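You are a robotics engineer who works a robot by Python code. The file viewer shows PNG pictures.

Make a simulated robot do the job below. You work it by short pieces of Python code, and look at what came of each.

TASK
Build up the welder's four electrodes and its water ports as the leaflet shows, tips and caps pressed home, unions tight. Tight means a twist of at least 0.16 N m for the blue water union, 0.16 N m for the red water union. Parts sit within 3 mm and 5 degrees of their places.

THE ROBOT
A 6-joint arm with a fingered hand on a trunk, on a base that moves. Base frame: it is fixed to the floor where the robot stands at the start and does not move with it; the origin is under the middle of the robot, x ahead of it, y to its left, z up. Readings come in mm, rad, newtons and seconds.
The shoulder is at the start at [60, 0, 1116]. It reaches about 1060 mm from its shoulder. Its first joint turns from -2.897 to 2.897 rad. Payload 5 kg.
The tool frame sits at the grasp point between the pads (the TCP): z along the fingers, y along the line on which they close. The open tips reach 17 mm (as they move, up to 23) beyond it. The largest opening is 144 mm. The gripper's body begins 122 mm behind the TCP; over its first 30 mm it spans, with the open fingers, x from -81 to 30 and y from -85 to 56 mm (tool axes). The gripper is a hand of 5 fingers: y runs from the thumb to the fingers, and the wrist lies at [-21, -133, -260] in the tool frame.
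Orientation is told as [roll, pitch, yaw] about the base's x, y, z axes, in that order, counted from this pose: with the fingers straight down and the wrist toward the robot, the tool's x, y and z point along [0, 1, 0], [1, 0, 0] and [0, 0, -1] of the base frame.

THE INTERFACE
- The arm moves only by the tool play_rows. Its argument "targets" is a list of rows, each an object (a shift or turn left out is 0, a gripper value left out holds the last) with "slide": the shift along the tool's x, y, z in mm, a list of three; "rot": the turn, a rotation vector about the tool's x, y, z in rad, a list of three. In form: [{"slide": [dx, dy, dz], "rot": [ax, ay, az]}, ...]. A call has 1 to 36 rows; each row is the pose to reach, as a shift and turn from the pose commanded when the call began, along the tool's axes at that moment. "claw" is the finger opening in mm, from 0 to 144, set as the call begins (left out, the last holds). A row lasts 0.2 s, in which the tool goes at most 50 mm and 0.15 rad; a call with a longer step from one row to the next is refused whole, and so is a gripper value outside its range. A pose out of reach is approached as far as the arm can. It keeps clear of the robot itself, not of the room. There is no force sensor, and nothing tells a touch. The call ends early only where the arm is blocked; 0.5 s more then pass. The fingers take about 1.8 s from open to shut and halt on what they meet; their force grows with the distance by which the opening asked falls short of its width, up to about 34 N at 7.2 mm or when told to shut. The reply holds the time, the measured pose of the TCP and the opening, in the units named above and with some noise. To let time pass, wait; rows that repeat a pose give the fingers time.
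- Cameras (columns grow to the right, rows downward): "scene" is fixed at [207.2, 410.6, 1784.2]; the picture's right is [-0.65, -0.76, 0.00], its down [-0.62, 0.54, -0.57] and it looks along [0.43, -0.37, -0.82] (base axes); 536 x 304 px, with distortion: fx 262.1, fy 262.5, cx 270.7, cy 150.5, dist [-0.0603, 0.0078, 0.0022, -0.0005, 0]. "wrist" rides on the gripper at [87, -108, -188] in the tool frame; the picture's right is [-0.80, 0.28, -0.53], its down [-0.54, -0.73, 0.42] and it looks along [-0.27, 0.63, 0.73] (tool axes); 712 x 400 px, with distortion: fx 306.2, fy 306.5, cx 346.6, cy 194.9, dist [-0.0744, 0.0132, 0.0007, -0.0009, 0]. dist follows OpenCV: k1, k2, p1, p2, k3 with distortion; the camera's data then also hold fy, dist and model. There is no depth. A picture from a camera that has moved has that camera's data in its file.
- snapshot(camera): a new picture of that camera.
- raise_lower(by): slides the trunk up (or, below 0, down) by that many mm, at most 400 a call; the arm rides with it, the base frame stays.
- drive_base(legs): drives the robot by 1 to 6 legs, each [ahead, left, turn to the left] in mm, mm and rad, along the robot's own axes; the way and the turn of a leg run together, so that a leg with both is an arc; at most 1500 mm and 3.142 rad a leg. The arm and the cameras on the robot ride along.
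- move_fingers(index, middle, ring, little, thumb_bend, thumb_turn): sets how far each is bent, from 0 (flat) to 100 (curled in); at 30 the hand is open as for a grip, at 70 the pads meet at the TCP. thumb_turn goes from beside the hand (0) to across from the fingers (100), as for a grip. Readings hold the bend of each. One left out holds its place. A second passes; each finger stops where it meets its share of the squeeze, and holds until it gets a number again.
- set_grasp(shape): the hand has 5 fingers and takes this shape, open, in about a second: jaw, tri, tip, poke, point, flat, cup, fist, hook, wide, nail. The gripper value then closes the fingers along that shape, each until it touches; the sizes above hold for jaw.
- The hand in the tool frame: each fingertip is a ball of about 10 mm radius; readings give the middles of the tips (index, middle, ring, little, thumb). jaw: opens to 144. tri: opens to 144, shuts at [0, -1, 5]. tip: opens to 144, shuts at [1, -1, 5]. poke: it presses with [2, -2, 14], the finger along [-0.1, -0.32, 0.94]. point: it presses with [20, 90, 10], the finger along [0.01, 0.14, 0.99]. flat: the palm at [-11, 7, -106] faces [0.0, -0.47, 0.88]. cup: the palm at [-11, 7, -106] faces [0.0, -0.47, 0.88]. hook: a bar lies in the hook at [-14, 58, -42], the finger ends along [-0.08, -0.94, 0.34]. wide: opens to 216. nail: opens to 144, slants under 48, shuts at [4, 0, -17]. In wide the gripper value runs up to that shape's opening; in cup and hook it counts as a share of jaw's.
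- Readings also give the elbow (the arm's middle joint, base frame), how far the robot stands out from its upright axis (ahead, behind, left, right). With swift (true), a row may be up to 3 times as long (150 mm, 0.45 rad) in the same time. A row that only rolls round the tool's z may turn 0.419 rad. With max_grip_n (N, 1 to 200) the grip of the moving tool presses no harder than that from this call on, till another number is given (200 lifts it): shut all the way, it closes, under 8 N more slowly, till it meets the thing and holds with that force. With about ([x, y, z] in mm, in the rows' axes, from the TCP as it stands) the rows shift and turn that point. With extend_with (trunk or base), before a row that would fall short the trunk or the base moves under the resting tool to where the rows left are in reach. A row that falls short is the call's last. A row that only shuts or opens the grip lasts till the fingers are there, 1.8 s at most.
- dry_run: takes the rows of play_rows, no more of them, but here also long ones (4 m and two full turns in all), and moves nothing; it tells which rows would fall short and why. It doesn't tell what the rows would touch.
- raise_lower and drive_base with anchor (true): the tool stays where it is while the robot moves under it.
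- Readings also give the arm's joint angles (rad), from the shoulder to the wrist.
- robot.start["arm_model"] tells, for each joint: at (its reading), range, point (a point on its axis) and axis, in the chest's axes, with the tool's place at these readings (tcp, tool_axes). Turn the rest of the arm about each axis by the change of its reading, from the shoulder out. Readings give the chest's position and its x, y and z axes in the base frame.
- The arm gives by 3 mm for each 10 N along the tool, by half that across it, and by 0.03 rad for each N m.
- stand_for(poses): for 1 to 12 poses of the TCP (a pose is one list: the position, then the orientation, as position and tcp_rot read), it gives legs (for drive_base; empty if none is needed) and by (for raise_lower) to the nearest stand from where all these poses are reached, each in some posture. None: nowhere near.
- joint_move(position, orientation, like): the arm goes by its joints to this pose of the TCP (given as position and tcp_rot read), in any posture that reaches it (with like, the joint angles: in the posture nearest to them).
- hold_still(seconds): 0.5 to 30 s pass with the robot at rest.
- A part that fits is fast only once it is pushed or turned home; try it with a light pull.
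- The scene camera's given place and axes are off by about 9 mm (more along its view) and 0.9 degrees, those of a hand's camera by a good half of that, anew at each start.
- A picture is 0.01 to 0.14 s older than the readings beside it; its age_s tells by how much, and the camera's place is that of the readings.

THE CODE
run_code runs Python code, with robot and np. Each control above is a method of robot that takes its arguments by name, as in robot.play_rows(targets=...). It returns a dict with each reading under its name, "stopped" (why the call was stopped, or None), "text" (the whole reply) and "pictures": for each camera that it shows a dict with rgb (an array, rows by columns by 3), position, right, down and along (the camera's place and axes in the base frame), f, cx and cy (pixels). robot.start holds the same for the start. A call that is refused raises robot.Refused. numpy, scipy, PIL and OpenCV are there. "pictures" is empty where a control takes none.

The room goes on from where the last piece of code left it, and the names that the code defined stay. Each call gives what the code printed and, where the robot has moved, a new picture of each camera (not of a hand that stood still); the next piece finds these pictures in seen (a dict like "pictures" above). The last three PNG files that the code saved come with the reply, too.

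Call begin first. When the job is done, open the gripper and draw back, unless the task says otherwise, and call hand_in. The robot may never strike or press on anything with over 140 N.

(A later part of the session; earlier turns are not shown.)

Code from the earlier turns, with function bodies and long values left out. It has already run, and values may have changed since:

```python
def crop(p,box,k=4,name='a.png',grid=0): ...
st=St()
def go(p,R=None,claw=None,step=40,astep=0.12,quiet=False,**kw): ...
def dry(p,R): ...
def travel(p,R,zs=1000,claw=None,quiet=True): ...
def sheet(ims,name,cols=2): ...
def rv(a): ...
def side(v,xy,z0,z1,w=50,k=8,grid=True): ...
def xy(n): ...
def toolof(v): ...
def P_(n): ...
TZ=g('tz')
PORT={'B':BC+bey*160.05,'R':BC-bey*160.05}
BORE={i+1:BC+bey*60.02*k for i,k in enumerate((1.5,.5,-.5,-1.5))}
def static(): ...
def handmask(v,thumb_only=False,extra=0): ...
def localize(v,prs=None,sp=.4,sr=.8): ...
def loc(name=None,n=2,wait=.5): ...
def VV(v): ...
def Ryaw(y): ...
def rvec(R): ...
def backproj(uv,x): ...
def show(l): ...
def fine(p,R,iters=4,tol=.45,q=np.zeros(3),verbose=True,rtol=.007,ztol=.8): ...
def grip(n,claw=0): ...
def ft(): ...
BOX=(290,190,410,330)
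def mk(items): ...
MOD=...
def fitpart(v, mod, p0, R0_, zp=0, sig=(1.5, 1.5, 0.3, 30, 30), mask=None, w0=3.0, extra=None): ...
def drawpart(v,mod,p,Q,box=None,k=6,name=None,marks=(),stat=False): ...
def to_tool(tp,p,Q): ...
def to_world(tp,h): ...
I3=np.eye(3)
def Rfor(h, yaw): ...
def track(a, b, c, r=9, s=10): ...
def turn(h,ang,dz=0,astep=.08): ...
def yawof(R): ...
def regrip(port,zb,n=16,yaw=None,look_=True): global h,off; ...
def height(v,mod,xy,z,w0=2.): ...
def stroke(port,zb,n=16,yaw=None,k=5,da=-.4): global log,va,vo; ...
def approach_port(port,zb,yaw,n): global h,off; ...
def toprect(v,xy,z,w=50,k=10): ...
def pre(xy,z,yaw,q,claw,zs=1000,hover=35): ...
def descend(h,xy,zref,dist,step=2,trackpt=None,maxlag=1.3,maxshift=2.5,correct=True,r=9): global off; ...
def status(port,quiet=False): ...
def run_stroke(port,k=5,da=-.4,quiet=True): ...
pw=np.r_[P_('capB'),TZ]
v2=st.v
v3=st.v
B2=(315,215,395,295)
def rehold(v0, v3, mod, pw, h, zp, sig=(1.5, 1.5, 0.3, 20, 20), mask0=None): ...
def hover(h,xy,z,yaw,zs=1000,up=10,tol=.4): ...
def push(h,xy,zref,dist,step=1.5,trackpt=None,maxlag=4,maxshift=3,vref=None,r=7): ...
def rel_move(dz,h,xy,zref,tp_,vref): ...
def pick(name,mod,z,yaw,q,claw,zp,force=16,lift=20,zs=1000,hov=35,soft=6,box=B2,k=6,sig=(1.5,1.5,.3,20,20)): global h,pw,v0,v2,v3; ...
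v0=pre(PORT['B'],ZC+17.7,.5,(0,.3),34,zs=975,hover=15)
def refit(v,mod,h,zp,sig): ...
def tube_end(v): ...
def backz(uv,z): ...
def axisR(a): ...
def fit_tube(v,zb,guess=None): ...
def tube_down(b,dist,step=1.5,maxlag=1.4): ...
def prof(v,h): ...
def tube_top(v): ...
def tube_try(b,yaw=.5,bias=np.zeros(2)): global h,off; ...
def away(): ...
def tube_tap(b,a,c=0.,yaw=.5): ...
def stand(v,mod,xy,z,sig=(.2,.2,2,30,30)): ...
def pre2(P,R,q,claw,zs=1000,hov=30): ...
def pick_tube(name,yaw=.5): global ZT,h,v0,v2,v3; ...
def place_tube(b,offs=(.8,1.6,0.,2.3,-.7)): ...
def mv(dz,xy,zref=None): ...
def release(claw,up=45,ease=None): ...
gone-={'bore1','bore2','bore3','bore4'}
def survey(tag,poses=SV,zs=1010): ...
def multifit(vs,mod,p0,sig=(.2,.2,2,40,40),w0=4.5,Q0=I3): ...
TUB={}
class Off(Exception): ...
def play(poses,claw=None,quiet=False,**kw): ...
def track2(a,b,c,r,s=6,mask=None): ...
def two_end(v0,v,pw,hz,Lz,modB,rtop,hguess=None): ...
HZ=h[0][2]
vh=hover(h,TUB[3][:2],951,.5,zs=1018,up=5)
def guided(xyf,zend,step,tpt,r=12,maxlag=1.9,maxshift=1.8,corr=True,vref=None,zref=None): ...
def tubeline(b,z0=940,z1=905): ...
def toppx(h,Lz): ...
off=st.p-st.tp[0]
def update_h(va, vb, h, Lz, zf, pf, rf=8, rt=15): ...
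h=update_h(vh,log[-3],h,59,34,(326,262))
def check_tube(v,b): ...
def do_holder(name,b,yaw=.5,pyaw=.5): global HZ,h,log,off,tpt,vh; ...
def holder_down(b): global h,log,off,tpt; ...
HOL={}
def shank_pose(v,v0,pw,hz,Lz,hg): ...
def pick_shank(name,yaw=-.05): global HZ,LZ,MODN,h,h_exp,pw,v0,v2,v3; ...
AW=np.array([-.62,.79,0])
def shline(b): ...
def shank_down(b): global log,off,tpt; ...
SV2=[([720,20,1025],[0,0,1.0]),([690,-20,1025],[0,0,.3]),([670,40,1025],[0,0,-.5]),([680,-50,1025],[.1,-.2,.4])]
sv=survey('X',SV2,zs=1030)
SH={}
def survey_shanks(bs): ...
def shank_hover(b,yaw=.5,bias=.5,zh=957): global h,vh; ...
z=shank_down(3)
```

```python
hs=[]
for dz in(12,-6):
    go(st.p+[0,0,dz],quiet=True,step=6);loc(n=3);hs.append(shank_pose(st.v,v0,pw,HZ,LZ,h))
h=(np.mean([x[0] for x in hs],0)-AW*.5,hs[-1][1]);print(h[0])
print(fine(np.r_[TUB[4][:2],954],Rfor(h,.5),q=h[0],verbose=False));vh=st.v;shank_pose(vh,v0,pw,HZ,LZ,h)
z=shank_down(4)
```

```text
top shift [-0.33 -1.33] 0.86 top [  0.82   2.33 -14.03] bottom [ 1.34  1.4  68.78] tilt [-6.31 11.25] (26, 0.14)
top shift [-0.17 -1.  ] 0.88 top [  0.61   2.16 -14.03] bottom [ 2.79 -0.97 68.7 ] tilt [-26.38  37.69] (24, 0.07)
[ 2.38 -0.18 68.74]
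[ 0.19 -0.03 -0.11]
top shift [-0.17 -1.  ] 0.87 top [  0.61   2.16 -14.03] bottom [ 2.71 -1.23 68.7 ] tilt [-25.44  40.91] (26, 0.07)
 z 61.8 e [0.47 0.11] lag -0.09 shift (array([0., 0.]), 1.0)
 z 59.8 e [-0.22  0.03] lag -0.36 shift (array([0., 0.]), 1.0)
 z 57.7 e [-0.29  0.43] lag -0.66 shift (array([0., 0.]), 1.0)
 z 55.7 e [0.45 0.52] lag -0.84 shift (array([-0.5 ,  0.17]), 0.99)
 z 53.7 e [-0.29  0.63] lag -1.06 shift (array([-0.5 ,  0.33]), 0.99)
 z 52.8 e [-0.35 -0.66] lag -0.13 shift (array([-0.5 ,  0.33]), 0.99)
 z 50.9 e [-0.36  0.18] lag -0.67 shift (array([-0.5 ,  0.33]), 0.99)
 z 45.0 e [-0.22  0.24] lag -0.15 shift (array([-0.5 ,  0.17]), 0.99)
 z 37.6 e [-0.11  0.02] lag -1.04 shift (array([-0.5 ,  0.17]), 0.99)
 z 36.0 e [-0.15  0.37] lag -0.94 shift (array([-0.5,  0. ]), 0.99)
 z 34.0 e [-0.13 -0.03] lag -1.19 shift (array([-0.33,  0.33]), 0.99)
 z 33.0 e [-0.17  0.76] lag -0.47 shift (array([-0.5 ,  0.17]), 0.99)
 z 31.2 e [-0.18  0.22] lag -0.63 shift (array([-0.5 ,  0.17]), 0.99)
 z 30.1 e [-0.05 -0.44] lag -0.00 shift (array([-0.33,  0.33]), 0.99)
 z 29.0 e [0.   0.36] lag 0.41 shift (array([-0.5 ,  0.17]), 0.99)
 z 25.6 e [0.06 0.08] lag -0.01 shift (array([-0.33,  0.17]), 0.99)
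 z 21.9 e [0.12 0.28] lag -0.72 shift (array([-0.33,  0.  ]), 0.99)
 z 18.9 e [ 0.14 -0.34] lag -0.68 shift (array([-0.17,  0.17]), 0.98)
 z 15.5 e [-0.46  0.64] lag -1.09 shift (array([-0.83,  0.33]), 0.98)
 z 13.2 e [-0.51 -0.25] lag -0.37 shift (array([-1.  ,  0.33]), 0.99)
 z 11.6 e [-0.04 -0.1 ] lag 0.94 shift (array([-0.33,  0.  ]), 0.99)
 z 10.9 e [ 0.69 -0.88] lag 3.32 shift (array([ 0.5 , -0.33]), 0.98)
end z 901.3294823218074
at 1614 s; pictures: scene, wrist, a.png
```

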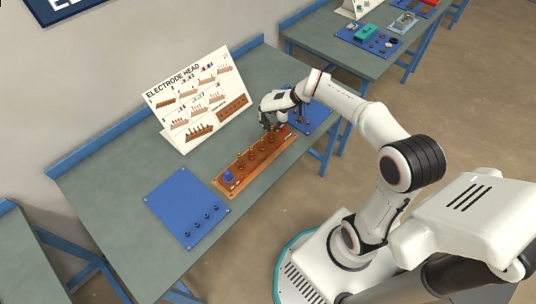

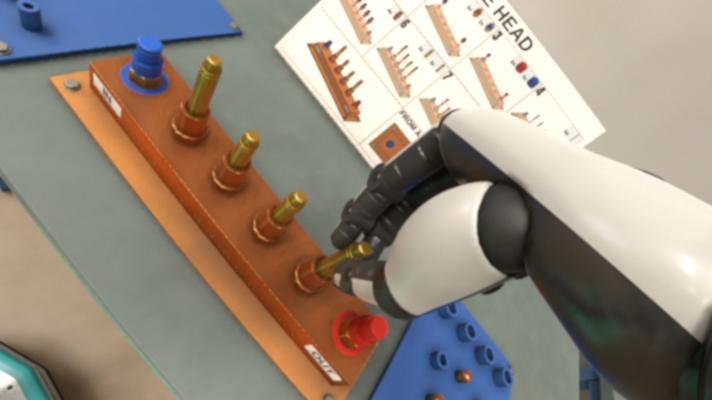

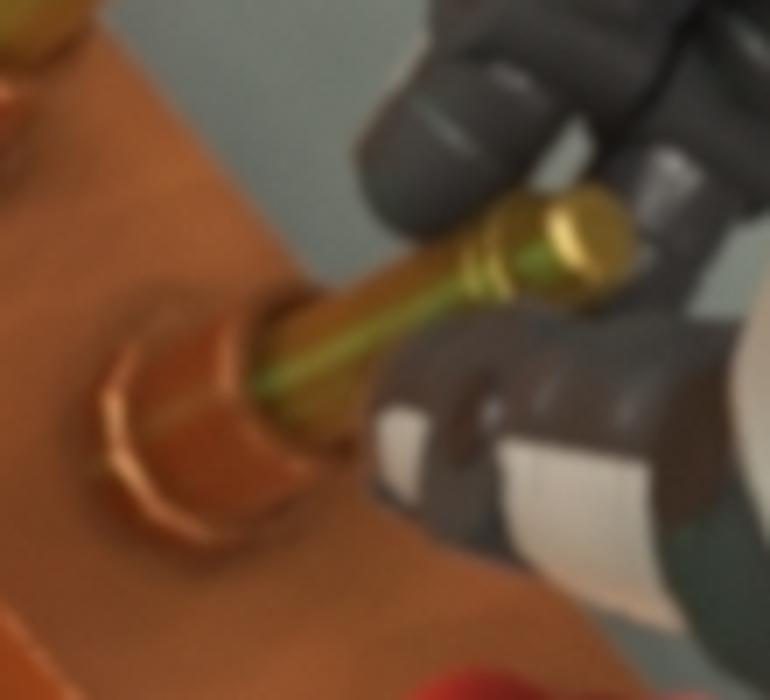

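```python
release(29,up=60)
print(st.p, st.tp[0])
import inspect
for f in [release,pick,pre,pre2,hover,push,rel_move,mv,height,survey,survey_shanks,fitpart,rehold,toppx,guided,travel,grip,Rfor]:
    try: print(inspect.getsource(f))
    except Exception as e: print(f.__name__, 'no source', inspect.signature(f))
print(SV2)
print(MOD['tip'] if not hasattr(MOD['tip'],'shape') else MOD['tip'].shape)
```

```text
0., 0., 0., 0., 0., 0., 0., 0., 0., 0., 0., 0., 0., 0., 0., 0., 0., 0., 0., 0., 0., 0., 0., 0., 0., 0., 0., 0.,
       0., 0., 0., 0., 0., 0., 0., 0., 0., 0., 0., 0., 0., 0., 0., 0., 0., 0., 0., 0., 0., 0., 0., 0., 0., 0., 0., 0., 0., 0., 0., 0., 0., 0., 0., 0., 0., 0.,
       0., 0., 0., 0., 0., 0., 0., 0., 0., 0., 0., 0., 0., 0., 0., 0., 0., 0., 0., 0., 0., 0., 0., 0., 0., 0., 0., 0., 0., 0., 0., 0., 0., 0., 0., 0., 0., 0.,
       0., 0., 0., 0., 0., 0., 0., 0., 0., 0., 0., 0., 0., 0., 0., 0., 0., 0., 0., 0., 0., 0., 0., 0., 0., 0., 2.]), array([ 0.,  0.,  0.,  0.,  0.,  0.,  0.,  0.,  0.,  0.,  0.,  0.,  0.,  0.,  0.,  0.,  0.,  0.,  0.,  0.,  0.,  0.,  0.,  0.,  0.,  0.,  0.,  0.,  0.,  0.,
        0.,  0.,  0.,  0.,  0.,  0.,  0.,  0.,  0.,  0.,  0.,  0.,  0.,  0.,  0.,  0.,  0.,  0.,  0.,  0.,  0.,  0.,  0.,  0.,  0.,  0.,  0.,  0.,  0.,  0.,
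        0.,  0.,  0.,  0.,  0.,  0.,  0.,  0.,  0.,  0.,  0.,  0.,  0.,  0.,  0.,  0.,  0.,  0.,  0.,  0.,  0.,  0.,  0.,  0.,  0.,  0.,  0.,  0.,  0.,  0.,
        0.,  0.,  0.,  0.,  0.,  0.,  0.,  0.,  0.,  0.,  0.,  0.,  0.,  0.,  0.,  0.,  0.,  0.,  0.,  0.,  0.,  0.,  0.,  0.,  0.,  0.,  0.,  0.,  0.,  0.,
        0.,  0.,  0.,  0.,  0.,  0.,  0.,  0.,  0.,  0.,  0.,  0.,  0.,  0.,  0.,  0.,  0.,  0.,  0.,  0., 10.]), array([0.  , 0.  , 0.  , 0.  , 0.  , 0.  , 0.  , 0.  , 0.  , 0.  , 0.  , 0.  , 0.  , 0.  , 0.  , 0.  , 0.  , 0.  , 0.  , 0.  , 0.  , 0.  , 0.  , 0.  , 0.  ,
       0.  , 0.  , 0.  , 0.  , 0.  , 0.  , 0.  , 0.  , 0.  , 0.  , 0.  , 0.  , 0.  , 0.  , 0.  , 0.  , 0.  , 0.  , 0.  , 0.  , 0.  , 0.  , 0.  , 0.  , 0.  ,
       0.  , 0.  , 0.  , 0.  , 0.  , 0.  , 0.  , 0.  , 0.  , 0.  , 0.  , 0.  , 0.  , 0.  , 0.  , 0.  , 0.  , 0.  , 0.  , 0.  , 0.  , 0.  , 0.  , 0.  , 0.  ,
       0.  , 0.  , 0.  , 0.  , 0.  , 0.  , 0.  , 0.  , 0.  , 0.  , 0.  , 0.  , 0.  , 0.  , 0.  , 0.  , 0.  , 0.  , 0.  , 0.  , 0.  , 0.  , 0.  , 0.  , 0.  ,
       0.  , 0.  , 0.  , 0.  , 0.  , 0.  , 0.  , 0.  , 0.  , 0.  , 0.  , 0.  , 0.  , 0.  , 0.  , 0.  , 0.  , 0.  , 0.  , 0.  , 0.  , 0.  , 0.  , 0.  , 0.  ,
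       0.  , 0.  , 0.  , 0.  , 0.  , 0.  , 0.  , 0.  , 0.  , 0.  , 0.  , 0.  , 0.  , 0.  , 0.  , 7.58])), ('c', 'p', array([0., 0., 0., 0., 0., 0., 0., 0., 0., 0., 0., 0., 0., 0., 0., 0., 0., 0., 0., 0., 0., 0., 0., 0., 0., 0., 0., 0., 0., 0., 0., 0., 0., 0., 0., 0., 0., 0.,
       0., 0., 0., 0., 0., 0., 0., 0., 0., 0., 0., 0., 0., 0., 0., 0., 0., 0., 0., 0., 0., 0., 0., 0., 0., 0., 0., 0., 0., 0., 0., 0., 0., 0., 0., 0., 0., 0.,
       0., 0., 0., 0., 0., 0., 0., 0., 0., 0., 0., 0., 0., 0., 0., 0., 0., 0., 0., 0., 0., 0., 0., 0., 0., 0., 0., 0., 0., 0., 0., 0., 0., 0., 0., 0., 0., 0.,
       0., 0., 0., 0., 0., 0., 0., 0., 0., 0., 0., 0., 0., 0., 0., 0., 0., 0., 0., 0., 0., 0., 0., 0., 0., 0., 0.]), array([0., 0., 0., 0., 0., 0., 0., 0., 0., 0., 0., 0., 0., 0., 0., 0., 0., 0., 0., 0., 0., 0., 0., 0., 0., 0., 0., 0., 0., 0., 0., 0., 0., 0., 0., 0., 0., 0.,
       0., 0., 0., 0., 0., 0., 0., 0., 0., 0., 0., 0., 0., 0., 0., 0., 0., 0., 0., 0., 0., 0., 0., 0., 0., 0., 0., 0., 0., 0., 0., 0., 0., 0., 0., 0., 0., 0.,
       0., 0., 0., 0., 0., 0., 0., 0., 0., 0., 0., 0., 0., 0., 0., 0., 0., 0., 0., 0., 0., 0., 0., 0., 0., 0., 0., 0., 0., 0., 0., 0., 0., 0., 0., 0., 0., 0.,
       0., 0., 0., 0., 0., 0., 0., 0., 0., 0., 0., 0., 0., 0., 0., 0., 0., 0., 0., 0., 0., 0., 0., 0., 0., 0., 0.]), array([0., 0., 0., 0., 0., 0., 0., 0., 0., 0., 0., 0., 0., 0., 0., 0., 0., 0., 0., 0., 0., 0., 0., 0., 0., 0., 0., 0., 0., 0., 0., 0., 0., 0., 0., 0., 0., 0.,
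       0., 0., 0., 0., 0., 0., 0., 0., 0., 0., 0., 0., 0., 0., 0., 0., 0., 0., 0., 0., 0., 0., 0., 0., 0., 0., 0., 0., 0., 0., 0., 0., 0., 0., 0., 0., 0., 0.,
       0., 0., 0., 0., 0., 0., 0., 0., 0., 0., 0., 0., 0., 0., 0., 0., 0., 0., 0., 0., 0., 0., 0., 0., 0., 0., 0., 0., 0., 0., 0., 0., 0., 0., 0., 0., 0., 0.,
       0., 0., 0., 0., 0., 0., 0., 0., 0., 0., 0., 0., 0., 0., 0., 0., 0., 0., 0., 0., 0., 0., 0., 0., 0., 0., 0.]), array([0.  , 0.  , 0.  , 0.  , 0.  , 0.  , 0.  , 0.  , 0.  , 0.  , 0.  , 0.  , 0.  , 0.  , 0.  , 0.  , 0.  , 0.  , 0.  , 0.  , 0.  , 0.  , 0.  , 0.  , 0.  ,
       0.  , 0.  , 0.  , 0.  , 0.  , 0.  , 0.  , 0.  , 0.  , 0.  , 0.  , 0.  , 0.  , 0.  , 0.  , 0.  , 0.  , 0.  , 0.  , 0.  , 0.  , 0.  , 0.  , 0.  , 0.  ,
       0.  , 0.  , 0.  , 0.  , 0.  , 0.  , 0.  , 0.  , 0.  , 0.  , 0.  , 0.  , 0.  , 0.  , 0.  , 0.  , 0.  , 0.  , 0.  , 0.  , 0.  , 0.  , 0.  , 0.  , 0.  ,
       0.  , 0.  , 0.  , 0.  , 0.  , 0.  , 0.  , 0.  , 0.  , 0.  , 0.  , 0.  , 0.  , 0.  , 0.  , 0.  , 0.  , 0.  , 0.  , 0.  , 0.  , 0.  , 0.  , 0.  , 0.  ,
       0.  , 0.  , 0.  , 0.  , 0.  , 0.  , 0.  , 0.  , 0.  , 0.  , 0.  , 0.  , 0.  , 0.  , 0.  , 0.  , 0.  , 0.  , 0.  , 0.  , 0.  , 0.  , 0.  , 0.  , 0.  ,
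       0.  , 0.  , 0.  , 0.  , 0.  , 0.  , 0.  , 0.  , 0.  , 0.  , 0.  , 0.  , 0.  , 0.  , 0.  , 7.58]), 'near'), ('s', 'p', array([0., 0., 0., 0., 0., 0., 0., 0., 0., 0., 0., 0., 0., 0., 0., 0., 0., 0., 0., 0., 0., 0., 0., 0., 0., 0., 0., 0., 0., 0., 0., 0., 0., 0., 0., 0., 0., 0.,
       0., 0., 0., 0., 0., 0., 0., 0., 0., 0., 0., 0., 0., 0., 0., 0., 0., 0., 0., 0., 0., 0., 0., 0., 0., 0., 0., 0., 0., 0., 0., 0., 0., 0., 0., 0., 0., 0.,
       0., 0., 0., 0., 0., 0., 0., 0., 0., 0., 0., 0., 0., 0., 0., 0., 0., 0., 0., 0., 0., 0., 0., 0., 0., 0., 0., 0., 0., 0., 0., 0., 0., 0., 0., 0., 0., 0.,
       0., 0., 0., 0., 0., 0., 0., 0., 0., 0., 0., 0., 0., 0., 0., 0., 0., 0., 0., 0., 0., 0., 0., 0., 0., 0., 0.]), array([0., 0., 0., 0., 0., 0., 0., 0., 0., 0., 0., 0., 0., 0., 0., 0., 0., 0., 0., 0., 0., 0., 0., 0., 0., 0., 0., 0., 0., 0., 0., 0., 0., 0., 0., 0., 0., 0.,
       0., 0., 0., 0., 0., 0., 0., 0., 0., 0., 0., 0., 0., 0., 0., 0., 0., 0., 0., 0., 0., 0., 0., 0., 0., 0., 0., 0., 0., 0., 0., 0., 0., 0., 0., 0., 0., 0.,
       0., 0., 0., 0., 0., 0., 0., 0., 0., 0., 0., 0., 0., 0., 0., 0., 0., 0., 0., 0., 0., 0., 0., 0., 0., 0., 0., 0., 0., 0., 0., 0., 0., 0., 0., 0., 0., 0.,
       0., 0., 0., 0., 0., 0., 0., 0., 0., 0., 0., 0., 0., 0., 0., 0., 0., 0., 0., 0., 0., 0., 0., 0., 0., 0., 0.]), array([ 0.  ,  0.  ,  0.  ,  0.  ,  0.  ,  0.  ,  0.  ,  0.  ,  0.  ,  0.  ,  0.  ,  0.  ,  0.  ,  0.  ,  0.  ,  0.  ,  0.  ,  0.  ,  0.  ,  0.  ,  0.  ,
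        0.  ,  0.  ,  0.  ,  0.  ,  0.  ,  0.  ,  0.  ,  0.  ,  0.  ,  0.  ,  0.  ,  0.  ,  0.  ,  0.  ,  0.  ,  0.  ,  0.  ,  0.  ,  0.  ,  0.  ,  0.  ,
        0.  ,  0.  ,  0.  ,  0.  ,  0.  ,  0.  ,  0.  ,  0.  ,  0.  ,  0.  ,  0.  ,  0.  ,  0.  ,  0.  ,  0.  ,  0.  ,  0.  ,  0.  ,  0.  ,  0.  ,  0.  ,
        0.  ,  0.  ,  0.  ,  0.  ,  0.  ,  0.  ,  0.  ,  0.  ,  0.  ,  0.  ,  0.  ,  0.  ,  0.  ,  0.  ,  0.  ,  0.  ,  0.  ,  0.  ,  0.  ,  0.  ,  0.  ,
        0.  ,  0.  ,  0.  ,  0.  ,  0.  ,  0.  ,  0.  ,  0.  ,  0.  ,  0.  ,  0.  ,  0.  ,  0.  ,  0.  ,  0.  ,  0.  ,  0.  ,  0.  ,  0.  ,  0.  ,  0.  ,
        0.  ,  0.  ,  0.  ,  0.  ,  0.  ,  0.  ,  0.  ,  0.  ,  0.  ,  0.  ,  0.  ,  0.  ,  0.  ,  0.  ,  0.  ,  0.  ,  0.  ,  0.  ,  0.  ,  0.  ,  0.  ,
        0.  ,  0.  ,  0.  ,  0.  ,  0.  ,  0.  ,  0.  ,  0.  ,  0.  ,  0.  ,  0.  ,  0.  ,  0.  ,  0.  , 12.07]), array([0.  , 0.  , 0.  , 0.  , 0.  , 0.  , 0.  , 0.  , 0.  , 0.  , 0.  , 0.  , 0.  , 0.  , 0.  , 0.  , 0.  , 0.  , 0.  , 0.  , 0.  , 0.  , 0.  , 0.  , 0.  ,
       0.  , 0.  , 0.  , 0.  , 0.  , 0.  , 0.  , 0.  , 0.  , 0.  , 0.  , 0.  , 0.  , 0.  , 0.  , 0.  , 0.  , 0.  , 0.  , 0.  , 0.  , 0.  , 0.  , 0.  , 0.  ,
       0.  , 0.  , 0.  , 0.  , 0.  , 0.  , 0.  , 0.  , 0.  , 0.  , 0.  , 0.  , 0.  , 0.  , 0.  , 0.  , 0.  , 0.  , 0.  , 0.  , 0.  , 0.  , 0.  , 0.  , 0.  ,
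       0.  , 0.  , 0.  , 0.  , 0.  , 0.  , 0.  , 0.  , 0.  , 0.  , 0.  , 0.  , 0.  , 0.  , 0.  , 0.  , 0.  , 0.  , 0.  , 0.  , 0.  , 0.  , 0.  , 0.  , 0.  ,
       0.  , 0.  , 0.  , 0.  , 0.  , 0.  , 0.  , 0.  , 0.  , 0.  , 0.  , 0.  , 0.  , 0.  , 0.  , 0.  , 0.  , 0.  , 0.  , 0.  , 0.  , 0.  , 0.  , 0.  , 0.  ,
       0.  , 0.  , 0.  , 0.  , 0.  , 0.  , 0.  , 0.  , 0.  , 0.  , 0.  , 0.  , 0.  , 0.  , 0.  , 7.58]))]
at 1619 s; pictures: scene, wrist
```

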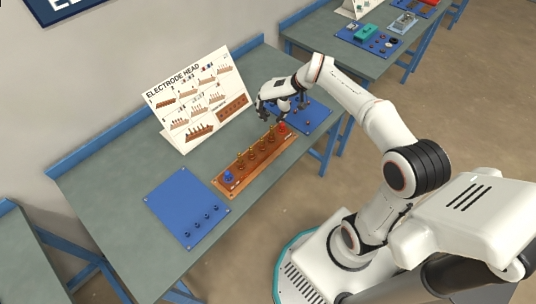

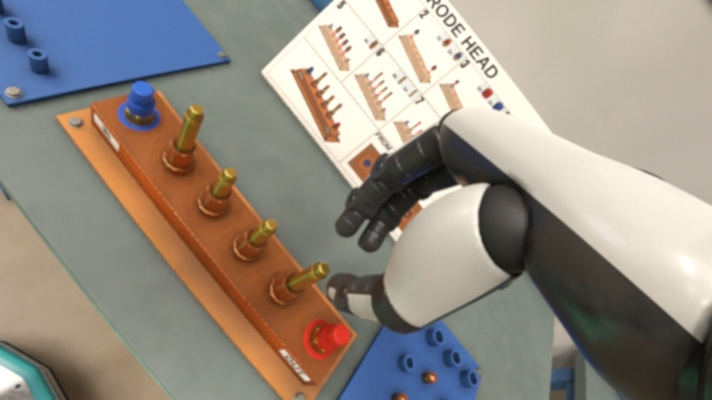

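```python
sv=survey('Y',SV2+[([700,-70,1025],[0,0,0.0])],zs=1030); survey_shanks((1,2,3,4))
```

```text
1 bottom [  0.25  -0.06 900.99] top [  1.34   0.06 983.78] tilt [13.07  1.54] (117, 0.25)
2 bottom [ -0.23  -0.2  901.23] top [  0.33   0.44 964.02] tilt [ 8.9  10.31] (64, 0.26)
3 bottom [ -0.51  -0.46 901.7 ] top [ -0.53  -0.86 964.49] tilt [-0.32 -6.3 ] (64, 0.27)
4 bottom [ -0.38  -0.42 901.58] top [  0.02  -0.99 984.38] tilt [ 4.86 -6.83] (76, 0.16)
at 1631 s; pictures: scene, wrist, a.png
```

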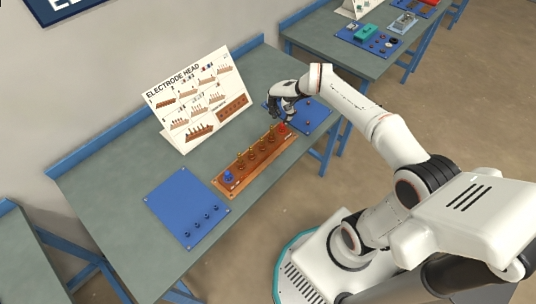

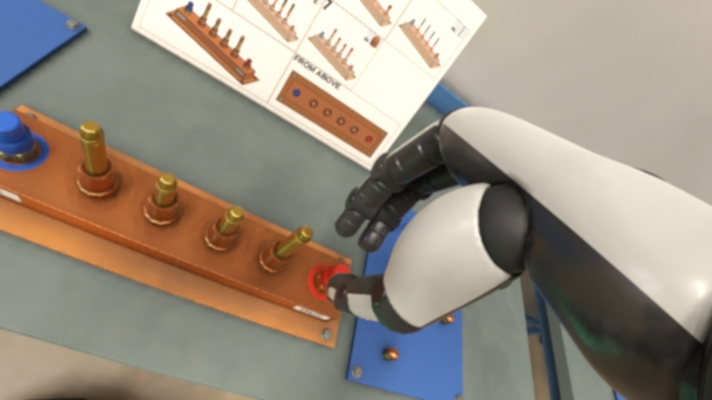

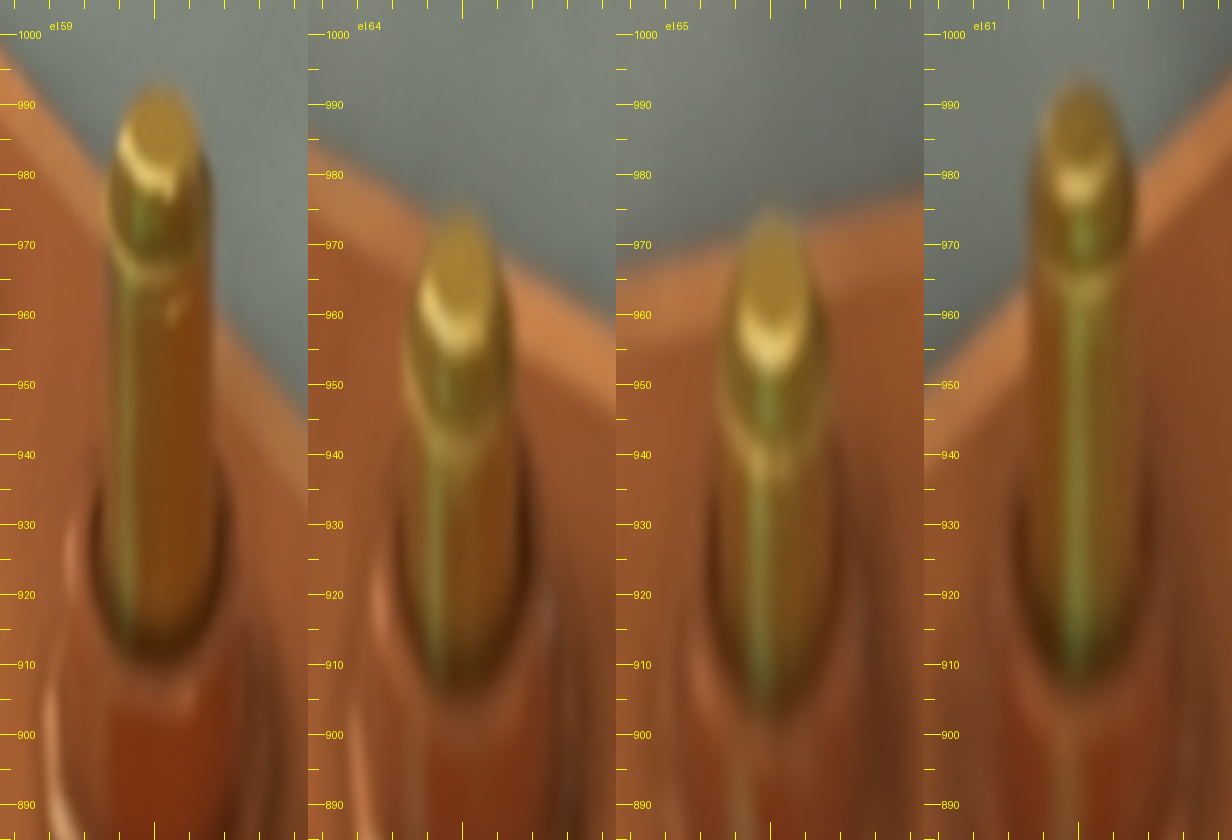

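```python
print(h); print(PORT, BORE)
for n in ['t1','t2','t3','t4','s1','s2','s3','s4','unB','unR','capB','capR','o1','o2','o3','o4','u1','u2','u3','u4']:
    try: print(n,P_(n))
    except Exception as e: print(n,'-',e)
print(B2,BOX, ft())
print(st.last['fingertips'])
for it in MOD['tip']: print(it[0],[round(float(a[-1]),2) for a in it[2:] if hasattr(a,'shape')],it[-1] if isinstance(it[-1],str) else '')
```

```text
(array([ 2.38, -0.18, 68.74]), array([[ 1.  , -0.  , -0.03],
       [ 0.  , -1.  ,  0.04],
       [-0.03, -0.04, -1.  ]]))
{'B': array([689.33, 211.11]), 'R': array([ 729.11, -106.51])} {1: array([698.03, 141.64]), 2: array([705.49,  82.08]), 3: array([712.95,  22.53]), 4: array([720.41, -37.03])}
t1 [ 696.75 -240.61]
t2 [ 786.11 -244.59]
t3 [ 847.75 -266.74]
t4 [ 785.65 -334.7 ]
s1 [ 896.44 -196.5 ]
s2 [ 902.01 -241.06]
s3 [ 907.6  -285.66]
s4 [ 913.19 -330.25]
unB [ 829.71 -225.01]
unR [ 840.77 -314.11]
capB [ 708.38 -322.68]
capR [ 738.83 -216.02]
o1 [697.87 423.82]
o2 [704.12 347.25]
o3 [817.74 436.39]
o4 [816.71 354.3 ]
u1 [614.08 448.85]
u2 [619.64 404.14]
u3 [625.24 359.4 ]
u4 [630.82 314.68]
(315, 215, 395, 295) (290, 190, 410, 330) w 28.9 idx [12.3, 24.7, 6.1] mid [-12.6, 24.9, 6.0] th [0.0, -26.1, 3.6]
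[[12.3, 24.7, 6.1], [-12.6, 24.9, 6.0], [-36.3, -10.0, -78.8], [-50.7, -12.7, -88.0], [0.0, -26.1, 3.6]]
y [0.0, 0.0, 2.0, 10.0, 7.58] 
c [0.0, 0.0, 0.0, 7.58] near
s [0.0, 0.0, 12.07, 7.58] 
at 1631 s; pictures: none, as the robot has not moved
```

```python
def pick2(name,mod,zb,yaw,q,claw,zp,tilt=-.07,force=14,lift=20,zs=1030,soft=6,box=B2,k=6,sig=(1.5,1.5,.3,30,30)):
    global v0,v2,v3,h,pw
    R=Ryaw(yaw)@rv([tilt,0,0])
    v0=pre2(np.r_[P_(name),zb],R,q,claw,zs=zs,hov=30);gone.add(name);pw=np.r_[P_(name),TZ]
    grip(soft);grip(force);loc();v2=st.v;print(ft());h=to_tool(st.tp,pw,I3)
    go(st.p+[0,0,lift],step=5,quiet=True);loc();v3=st.v;print(ft())
    hh=rehold(v0,v3,mod,pw,h,zp,sig)
    sheet([drawpart(v,mod,p,Q,box,k) for v,(p,Q) in((v0,(pw,I3)),(v2,(pw,I3)),(v3,to_world(v3['tp'],hh)))],'a.png',3)
    return hh
R=Ryaw(.3)@rv([-.07,0,0]); print(R@np.array([0,-26,3.6]),R@np.array([12,24.7,6.1]))
hh=pick2('t1','tip',870.0,.3,(0,2,5),29,10)
print(hh)
```

```text
[-24.54  -7.59  -5.41] [20.4  18.87 -4.36]
pre e [ 0.12  0.68 -2.36] (140, 0.21, array([0.23, 0.12, 0.17])) w 28.7 idx [12.3, 24.7, 6.1] mid [-12.6, 24.9, 6.0] th [-0.5, -25.4, 4.1]
w 1.8 idx [12.1, 6.3, 6.0] mid [-13.5, 8.2, 4.5] th [-0.2, -18.5, 3.7]
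w 1.4 idx [12.1, 7.5, 6.2] mid [-13.5, 8.2, 4.5] th [-0.9, -17.7, 3.7]
rehold [-0.11  4.22 18.65] -> [ 0.41  5.83 18.65] tilt [  -2.25   50.35 -998.73] (11, 0.68)
(array([ 0.41,  5.83, 18.65]), array([[-0.29,  0.96, -0.  ],
       [ 0.95,  0.29,  0.05],
       [ 0.05,  0.01, -1.  ]]))
at 1646 s; pictures: scene, wrist, a.png
```

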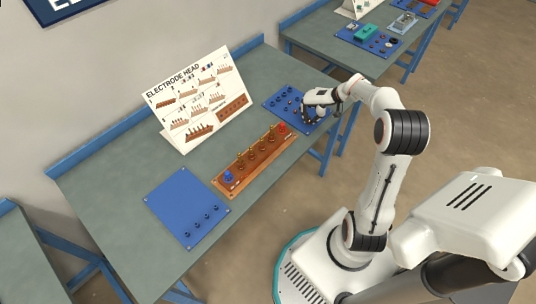

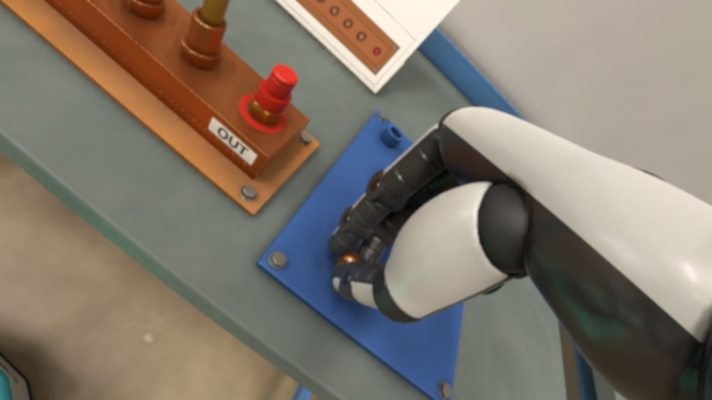

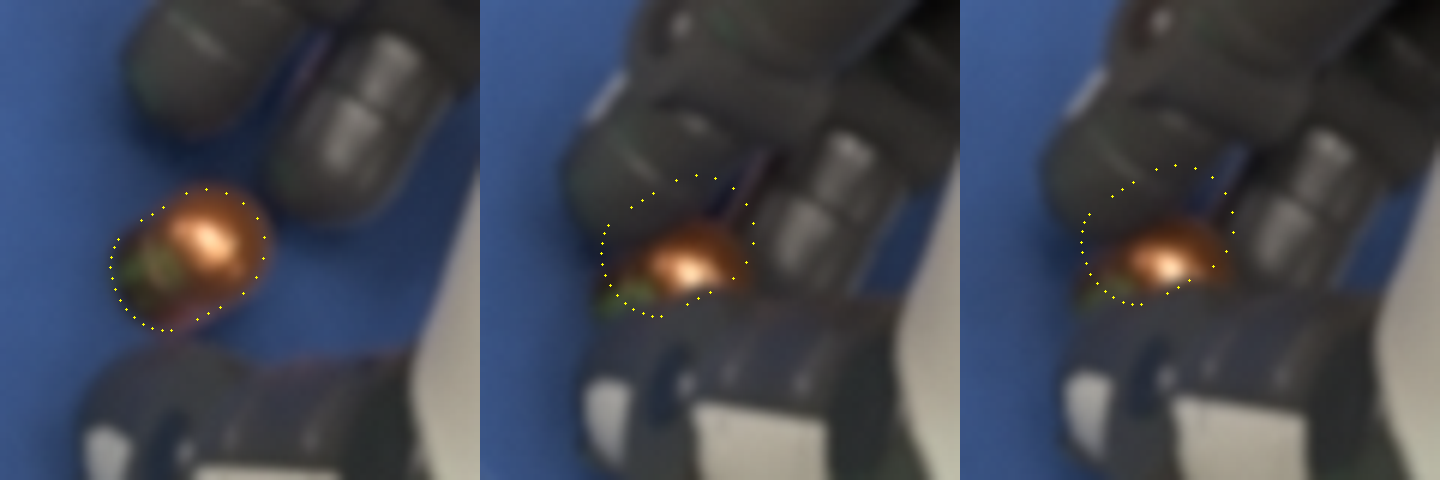

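```python
for v in (v0,v2,v3): print(v['tp'][0], v['reading']['position'], rvec(v['tp'][1]@(Ryaw(.3)@rv([-.07,0,0])).T)*1000)
print(st.p)
def circ(ftp):
    A=np.array([ftp[0],ftp[1],ftp[4]],float);a=A[:,:2]
    c=np.linalg.solve(2*(a[1:]-a[0]),(a[1:]**2).sum(1)-(a[0]**2).sum());return c,np.linalg.norm(a[0]-c),A[:,2].mean()
c,rr,zz=circ(st.last['fingertips']);print(c,rr,zz)
ax=h[1][:,2]
h1=(np.r_[c,zz]-ax*((h[0][2]-zz)/-ax[2]),h[1]);print(h1[0])
p,Q=fitpart(v3,'tip',*to_world(v3['tp'],h1),12,sig=(1.,1.,1.,60,60));print(v3['pfit'],to_tool(v3['tp'],p,Q)[0],p)
sheet([drawpart(v3,'tip',*to_world(v3['tp'],h1),(325,235,375,285),12),drawpart(v3,'tip',p,Q,(325,235,375,285),12)],'a.png',2)
```

```text
[ 694.42 -241.94  877.24] [693.9, -241.9, 877.4] [-7.71  8.19 -1.71]
[ 691.49 -241.99  877.16] [691.5, -242.2, 878.4] [-7.46  2.96 -2.46]
[ 694.03 -241.11  886.9 ] [693.6, -240.5, 887.9] [ 4.45 -5.01  0.23]
[ 693.73 -240.91  889.21]
[-0.96 -1.72] 15.985042511391422 4.8
[-0.87 -2.62 18.65]
(6, 0.17, array([-0.29, -0.46, -0.07, -1.32, 11.45])) [-1.2  -3.17 18.68] [ 692.71 -242.72  868.03]
at 1646 s; pictures: a.png
```

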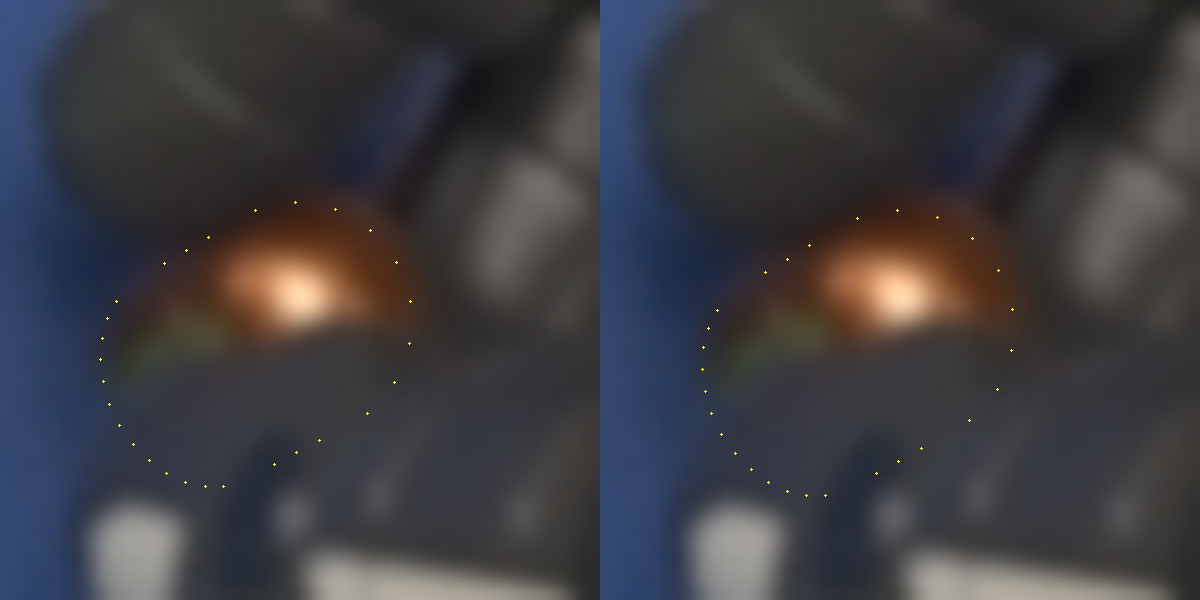

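```python
h=(np.array([-1.0,-2.9,18.65]),h[1]);loc();b=to_world(st.tp,h)[0];print(b)
go(st.p+[0,0,-(b[2]-TZ-.6)],step=3,quiet=True);loc();b=to_world(st.tp,h)[0];print(b,st.tp[0]-st.p)
play([(st.p,st.R)],claw=31,quiet=True);loc();va=st.v
go(st.p+[0,0,12],step=4,quiet=True);loc();vb=st.v
go(st.p+[-15,10,15],Ryaw(.3),step=8,quiet=True);loc();vc=st.v
p,Q,f=multifit([va,vb,vc],'tip',np.r_[b[:2],TZ],sig=(3,3,.1,3,3));print(p,f)
sheet([drawpart(v,'tip',p,Q,(300,215,400,315),5) for v in (va,vb,vc)],'a.png',3)
```

```text
[ 692.87 -242.42  868.  ]
[ 691.86 -241.31  859.45] [-0.75  0.94 -2.38]
[ 691.81 -240.97  858.83] (41, 0.17)
at 1653 s; pictures: scene, wrist, a.png
```

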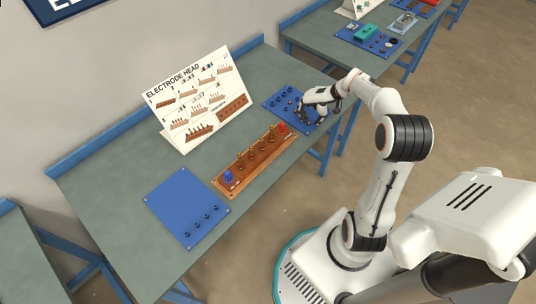

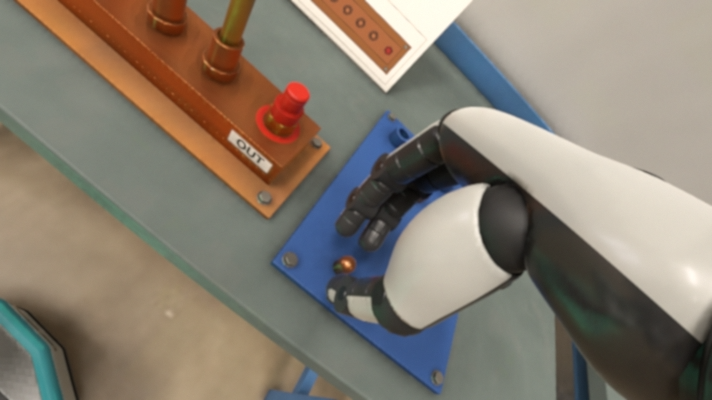

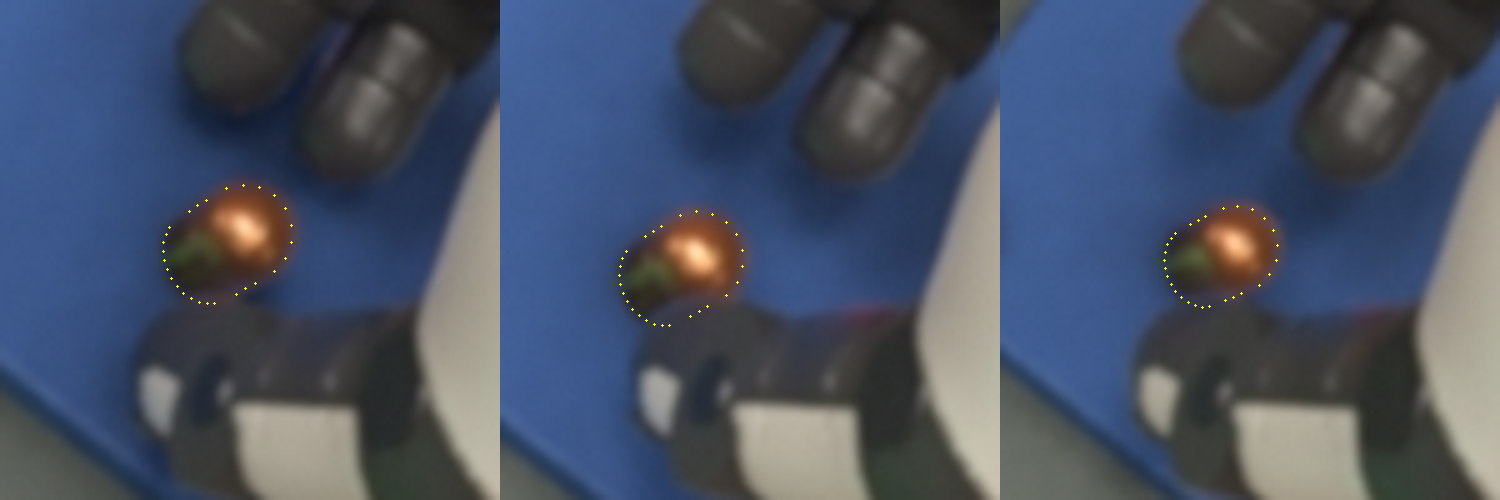

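```python
def pick3(xy,yaw,q=(0,1.,0),z=876.5,claw=29,force=14,lift=20,zs=1030,name=None):
    global v0,v2,v3,h,pw,off
    R=Ryaw(yaw);q=np.array(q,float);P=np.r_[xy,z]
    t=dry(P-R@q,R);assert t.startswith('every'),t
    travel(P-R@q+[0,0,30],R,zs=zs,claw=claw);fine(P+[0,0,30],R,q=q,iters=1,verbose=False,tol=.8,ztol=1.5);va=st.v
    go(st.p+[0,0,-26],step=10,quiet=True);e=fine(P+[0,0,4],R,q=q,verbose=False,iters=3);vb=st.v;off=st.p-st.tp[0]
    if name: gone.add(name)
    for i in range(4):
        dz=st.tp[0][2]-z
        if dz<.35: break
        go(st.p+[0,0,-min(2.,dz+.1)],step=2,quiet=True);loc();lag=st.tp[0]-(st.p-off);print(' z',round(st.tp[0][2],2),'lag',lag)
        if lag[2]>1.3: break
    v0=st.v;pw,_,f=multifit([va,vb,v0],'tip',np.r_[xy,TZ],sig=(1,1,.1,3,3));print('stands',pw,f,'tool',to_tool(v0['tp'],pw,I3)[0])
    grip(5);grip(force);loc();v2=st.v;print(ft());h=to_tool(st.tp,pw,I3)
    go(st.p+[0,0,lift],step=5,quiet=True);loc();v3=st.v;print(ft(),st.tp[0])
    cs=[circ(v['reading']['fingertips']) for v in(v2,v3)];print('h',h[0],'circ',cs)
    sheet([drawpart(v,'tip',p,Q,(325,230,380,285),9) for v,(p,Q) in((v0,(pw,I3)),(v2,(pw,I3)),(v3,to_world(v3['tp'],h)))],'a.png',3)
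pick3(p[:2],.3,zs=900)
```

```text
z 878.31 lag [ 0.21  0.53 -0.3 ]
 z 876.7 lag [-0.25  0.67 -0.01]
stands [ 691.97 -240.97  858.84] (50, 0.18) tool [-0.69  0.99 17.86]
w 5.5 idx [12.4, 10.7, 6.1] mid [-13.2, 14.9, 6.3] th [0.6, -12.2, 4.2]
w 4.6 idx [12.4, 10.7, 6.1] mid [-13.2, 14.9, 6.3] th [0.1, -11.9, 4.0] [ 690.59 -240.8   896.37]
h [-0.67  1.01 17.84] circ [(array([-1.91,  3.58]), np.float64(15.983144016039077), np.float64(5.533333333333332)), (array([-1.87,  3.82]), np.float64(15.844327343288654), np.float64(5.466666666666666))]
at 1665 s; pictures: scene, wrist, a.png
```

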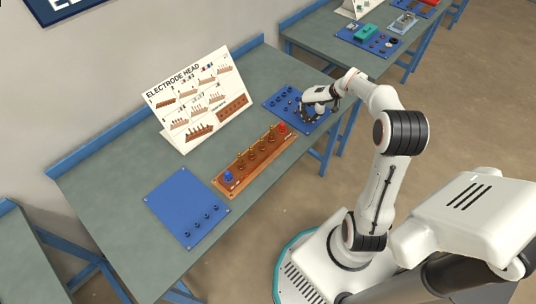

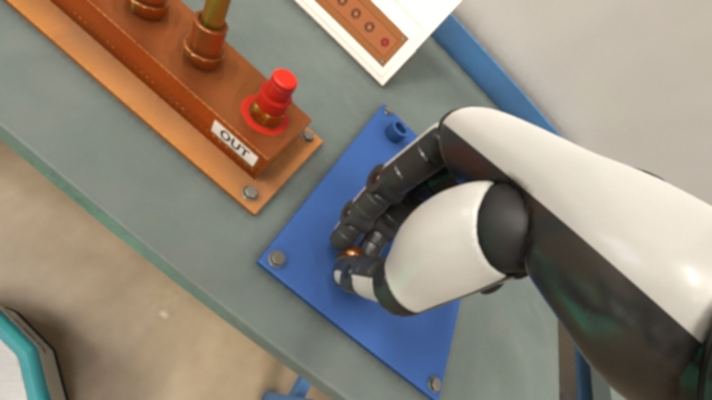

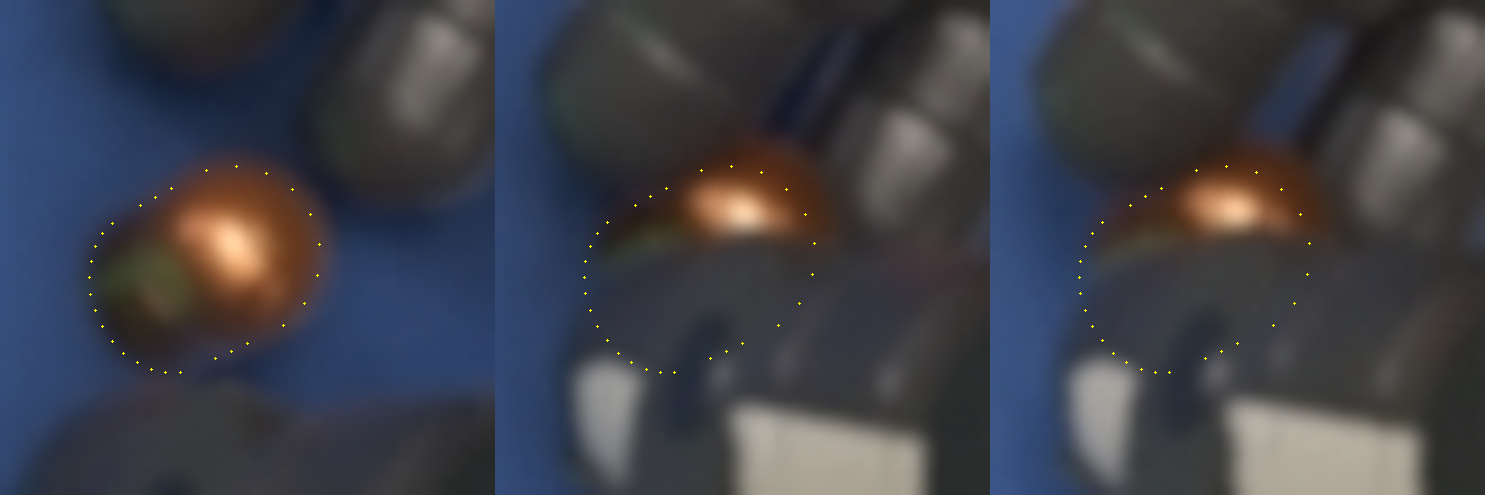

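```python
def hpose(cen,tilt):
    # cen: dome centre in the tool frame; tilt: rotation vector (tool axes) of the part about it
    Q=rv(tilt)@np.diag([1.,-1,-1]);return (np.array(cen,float)-Q[:,2]*12.07,Q)
cen=np.array([-1.9,3.7,17.84-12.07])
bx=(328,235,372,275)
def enh(v):
    w=dict(v);w['rgb']=(255*np.clip(v['rgb']/170.,0,1)**.7).astype('u1');return w
loc(n=6);v4=st.v
ims=[drawpart(enh(v4),'tip',*to_world(v4['tp'],hpose(cen,t)),bx,14) for t in([0,0,0],[.22,.1,0])]
ims+=[np.array(crop(enh(v4),bx,14,None)),drawpart(enh(v0),'tip',pw,I3,bx,14)]
print(hpose(cen,[.22,.1,0])[0])
sheet(ims,'a.png',2)
```

```text
[-0.7   1.07 17.49]
at 1665 s; pictures: scene, wrist, a.png
```

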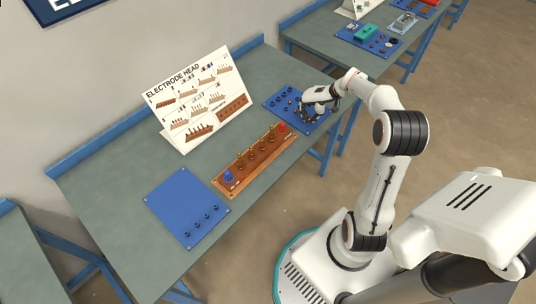

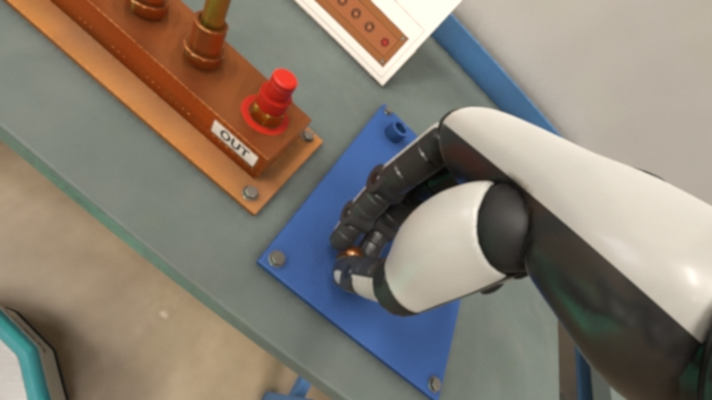

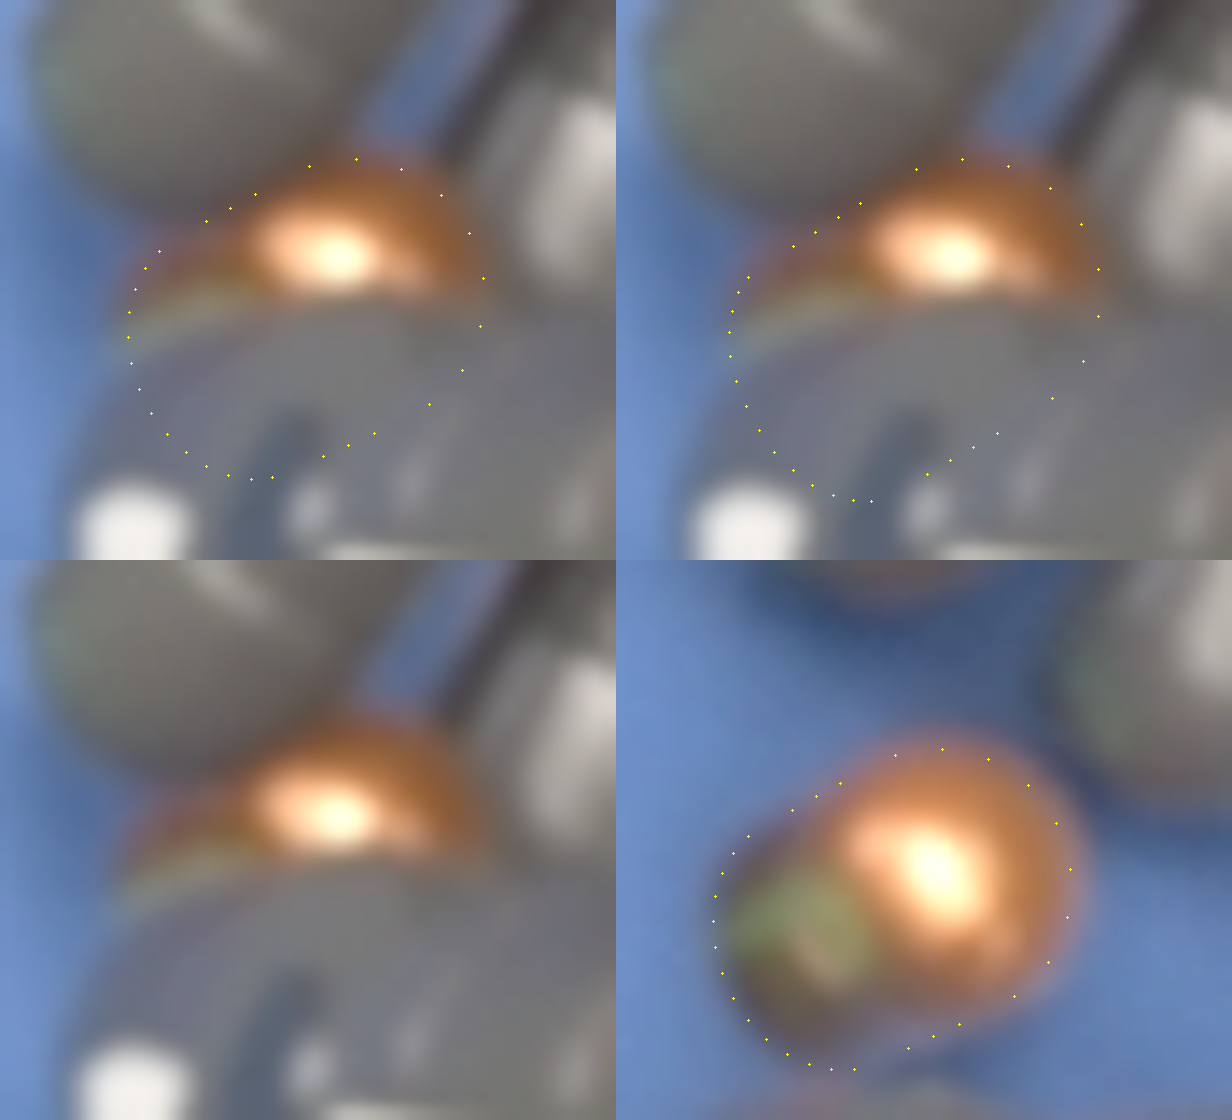

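```python
h=hpose(cen,[0,0,0]);b=to_world(st.tp,h)[0]
go(st.p+[0,0,-(b[2]-TZ-.5)],step=4,quiet=True);loc();b=to_world(st.tp,h)[0];print(b,st.tp[0]-st.p)
play([(st.p,st.R)],claw=26,quiet=True);loc(n=3);va=st.v
p,Q,f=multifit([va],'tip',np.r_[b[:2],TZ],sig=(3,3,.05,2,2));print('stands',p,f,to_tool(st.tp,p,I3)[0])
def regrip(xy,yaw,q=(-.3,2.8,0),z=876.5,force=14,lift=20):
    global v0,v2,v3,h,pw,off
    R=Ryaw(yaw);q=np.array(q,float)
    e=fine(np.r_[xy,z+.5],R,q=q,verbose=False,iters=3,tol=.4,ztol=1.);loc(n=3);v0=st.v;print(e,st.tp[0]-st.p)
    pw,_,f=multifit([v0],'tip',np.r_[xy,TZ],sig=(.5,.5,.05,2,2));print('stands',pw,f,'tool',to_tool(v0['tp'],pw,I3)[0])
    grip(3);print(ft());grip(force);loc(n=3);v2=st.v;print(ft());h=to_tool(st.tp,pw,I3)
    go(st.p+[0,0,lift],step=5,quiet=True);loc(n=4);v3=st.v;print(ft(),st.tp[0])
    cs=[circ(v['reading']['fingertips']) for v in(v2,v3)];print('h',h[0],'circ',cs)
    sheet([drawpart(enh(v),'tip',p,Q,bx,11) for v,(p,Q) in((v0,(pw,I3)),(v2,(pw,I3)),(v3,to_world(v3['tp'],h)))],'a.png',3)
regrip(p[:2],.3)
```

```text
[ 695.08 -241.15  860.24] [-0.03  0.12 -1.06]
stands [ 693.62 -239.93  858.83] (19, 0.38) [-0.31  2.72 19.33]
[ 0.31 -0.05  0.43] [-0.45  0.11 -1.71]
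stands [ 693.47 -240.15  858.83] (19, 0.35) tool [-0.61  2.94 17.79]
w 6.5 idx [12.8, 12.6, 5.7] mid [-11.6, 12.5, 6.2] th [-0.1, -14.9, 3.8]
w 3.5 idx [12.0, 12.4, 5.5] mid [-12.7, 11.9, 6.1] th [1.0, -13.7, 4.0]
w 3.5 idx [12.7, 11.7, 6.0] mid [-12.1, 11.8, 6.4] th [0.4, -14.3, 4.0] [ 690.94 -239.75  897.56]
h [-0.72  2.92 17.91] circ [(array([-0.15,  2.15]), np.float64(15.893159441162007), np.float64(5.2)), (array([0.26, 1.68]), np.float64(15.97656657712988), np.float64(5.466666666666666))]
at 1676 s; pictures: scene, wrist, a.png
```

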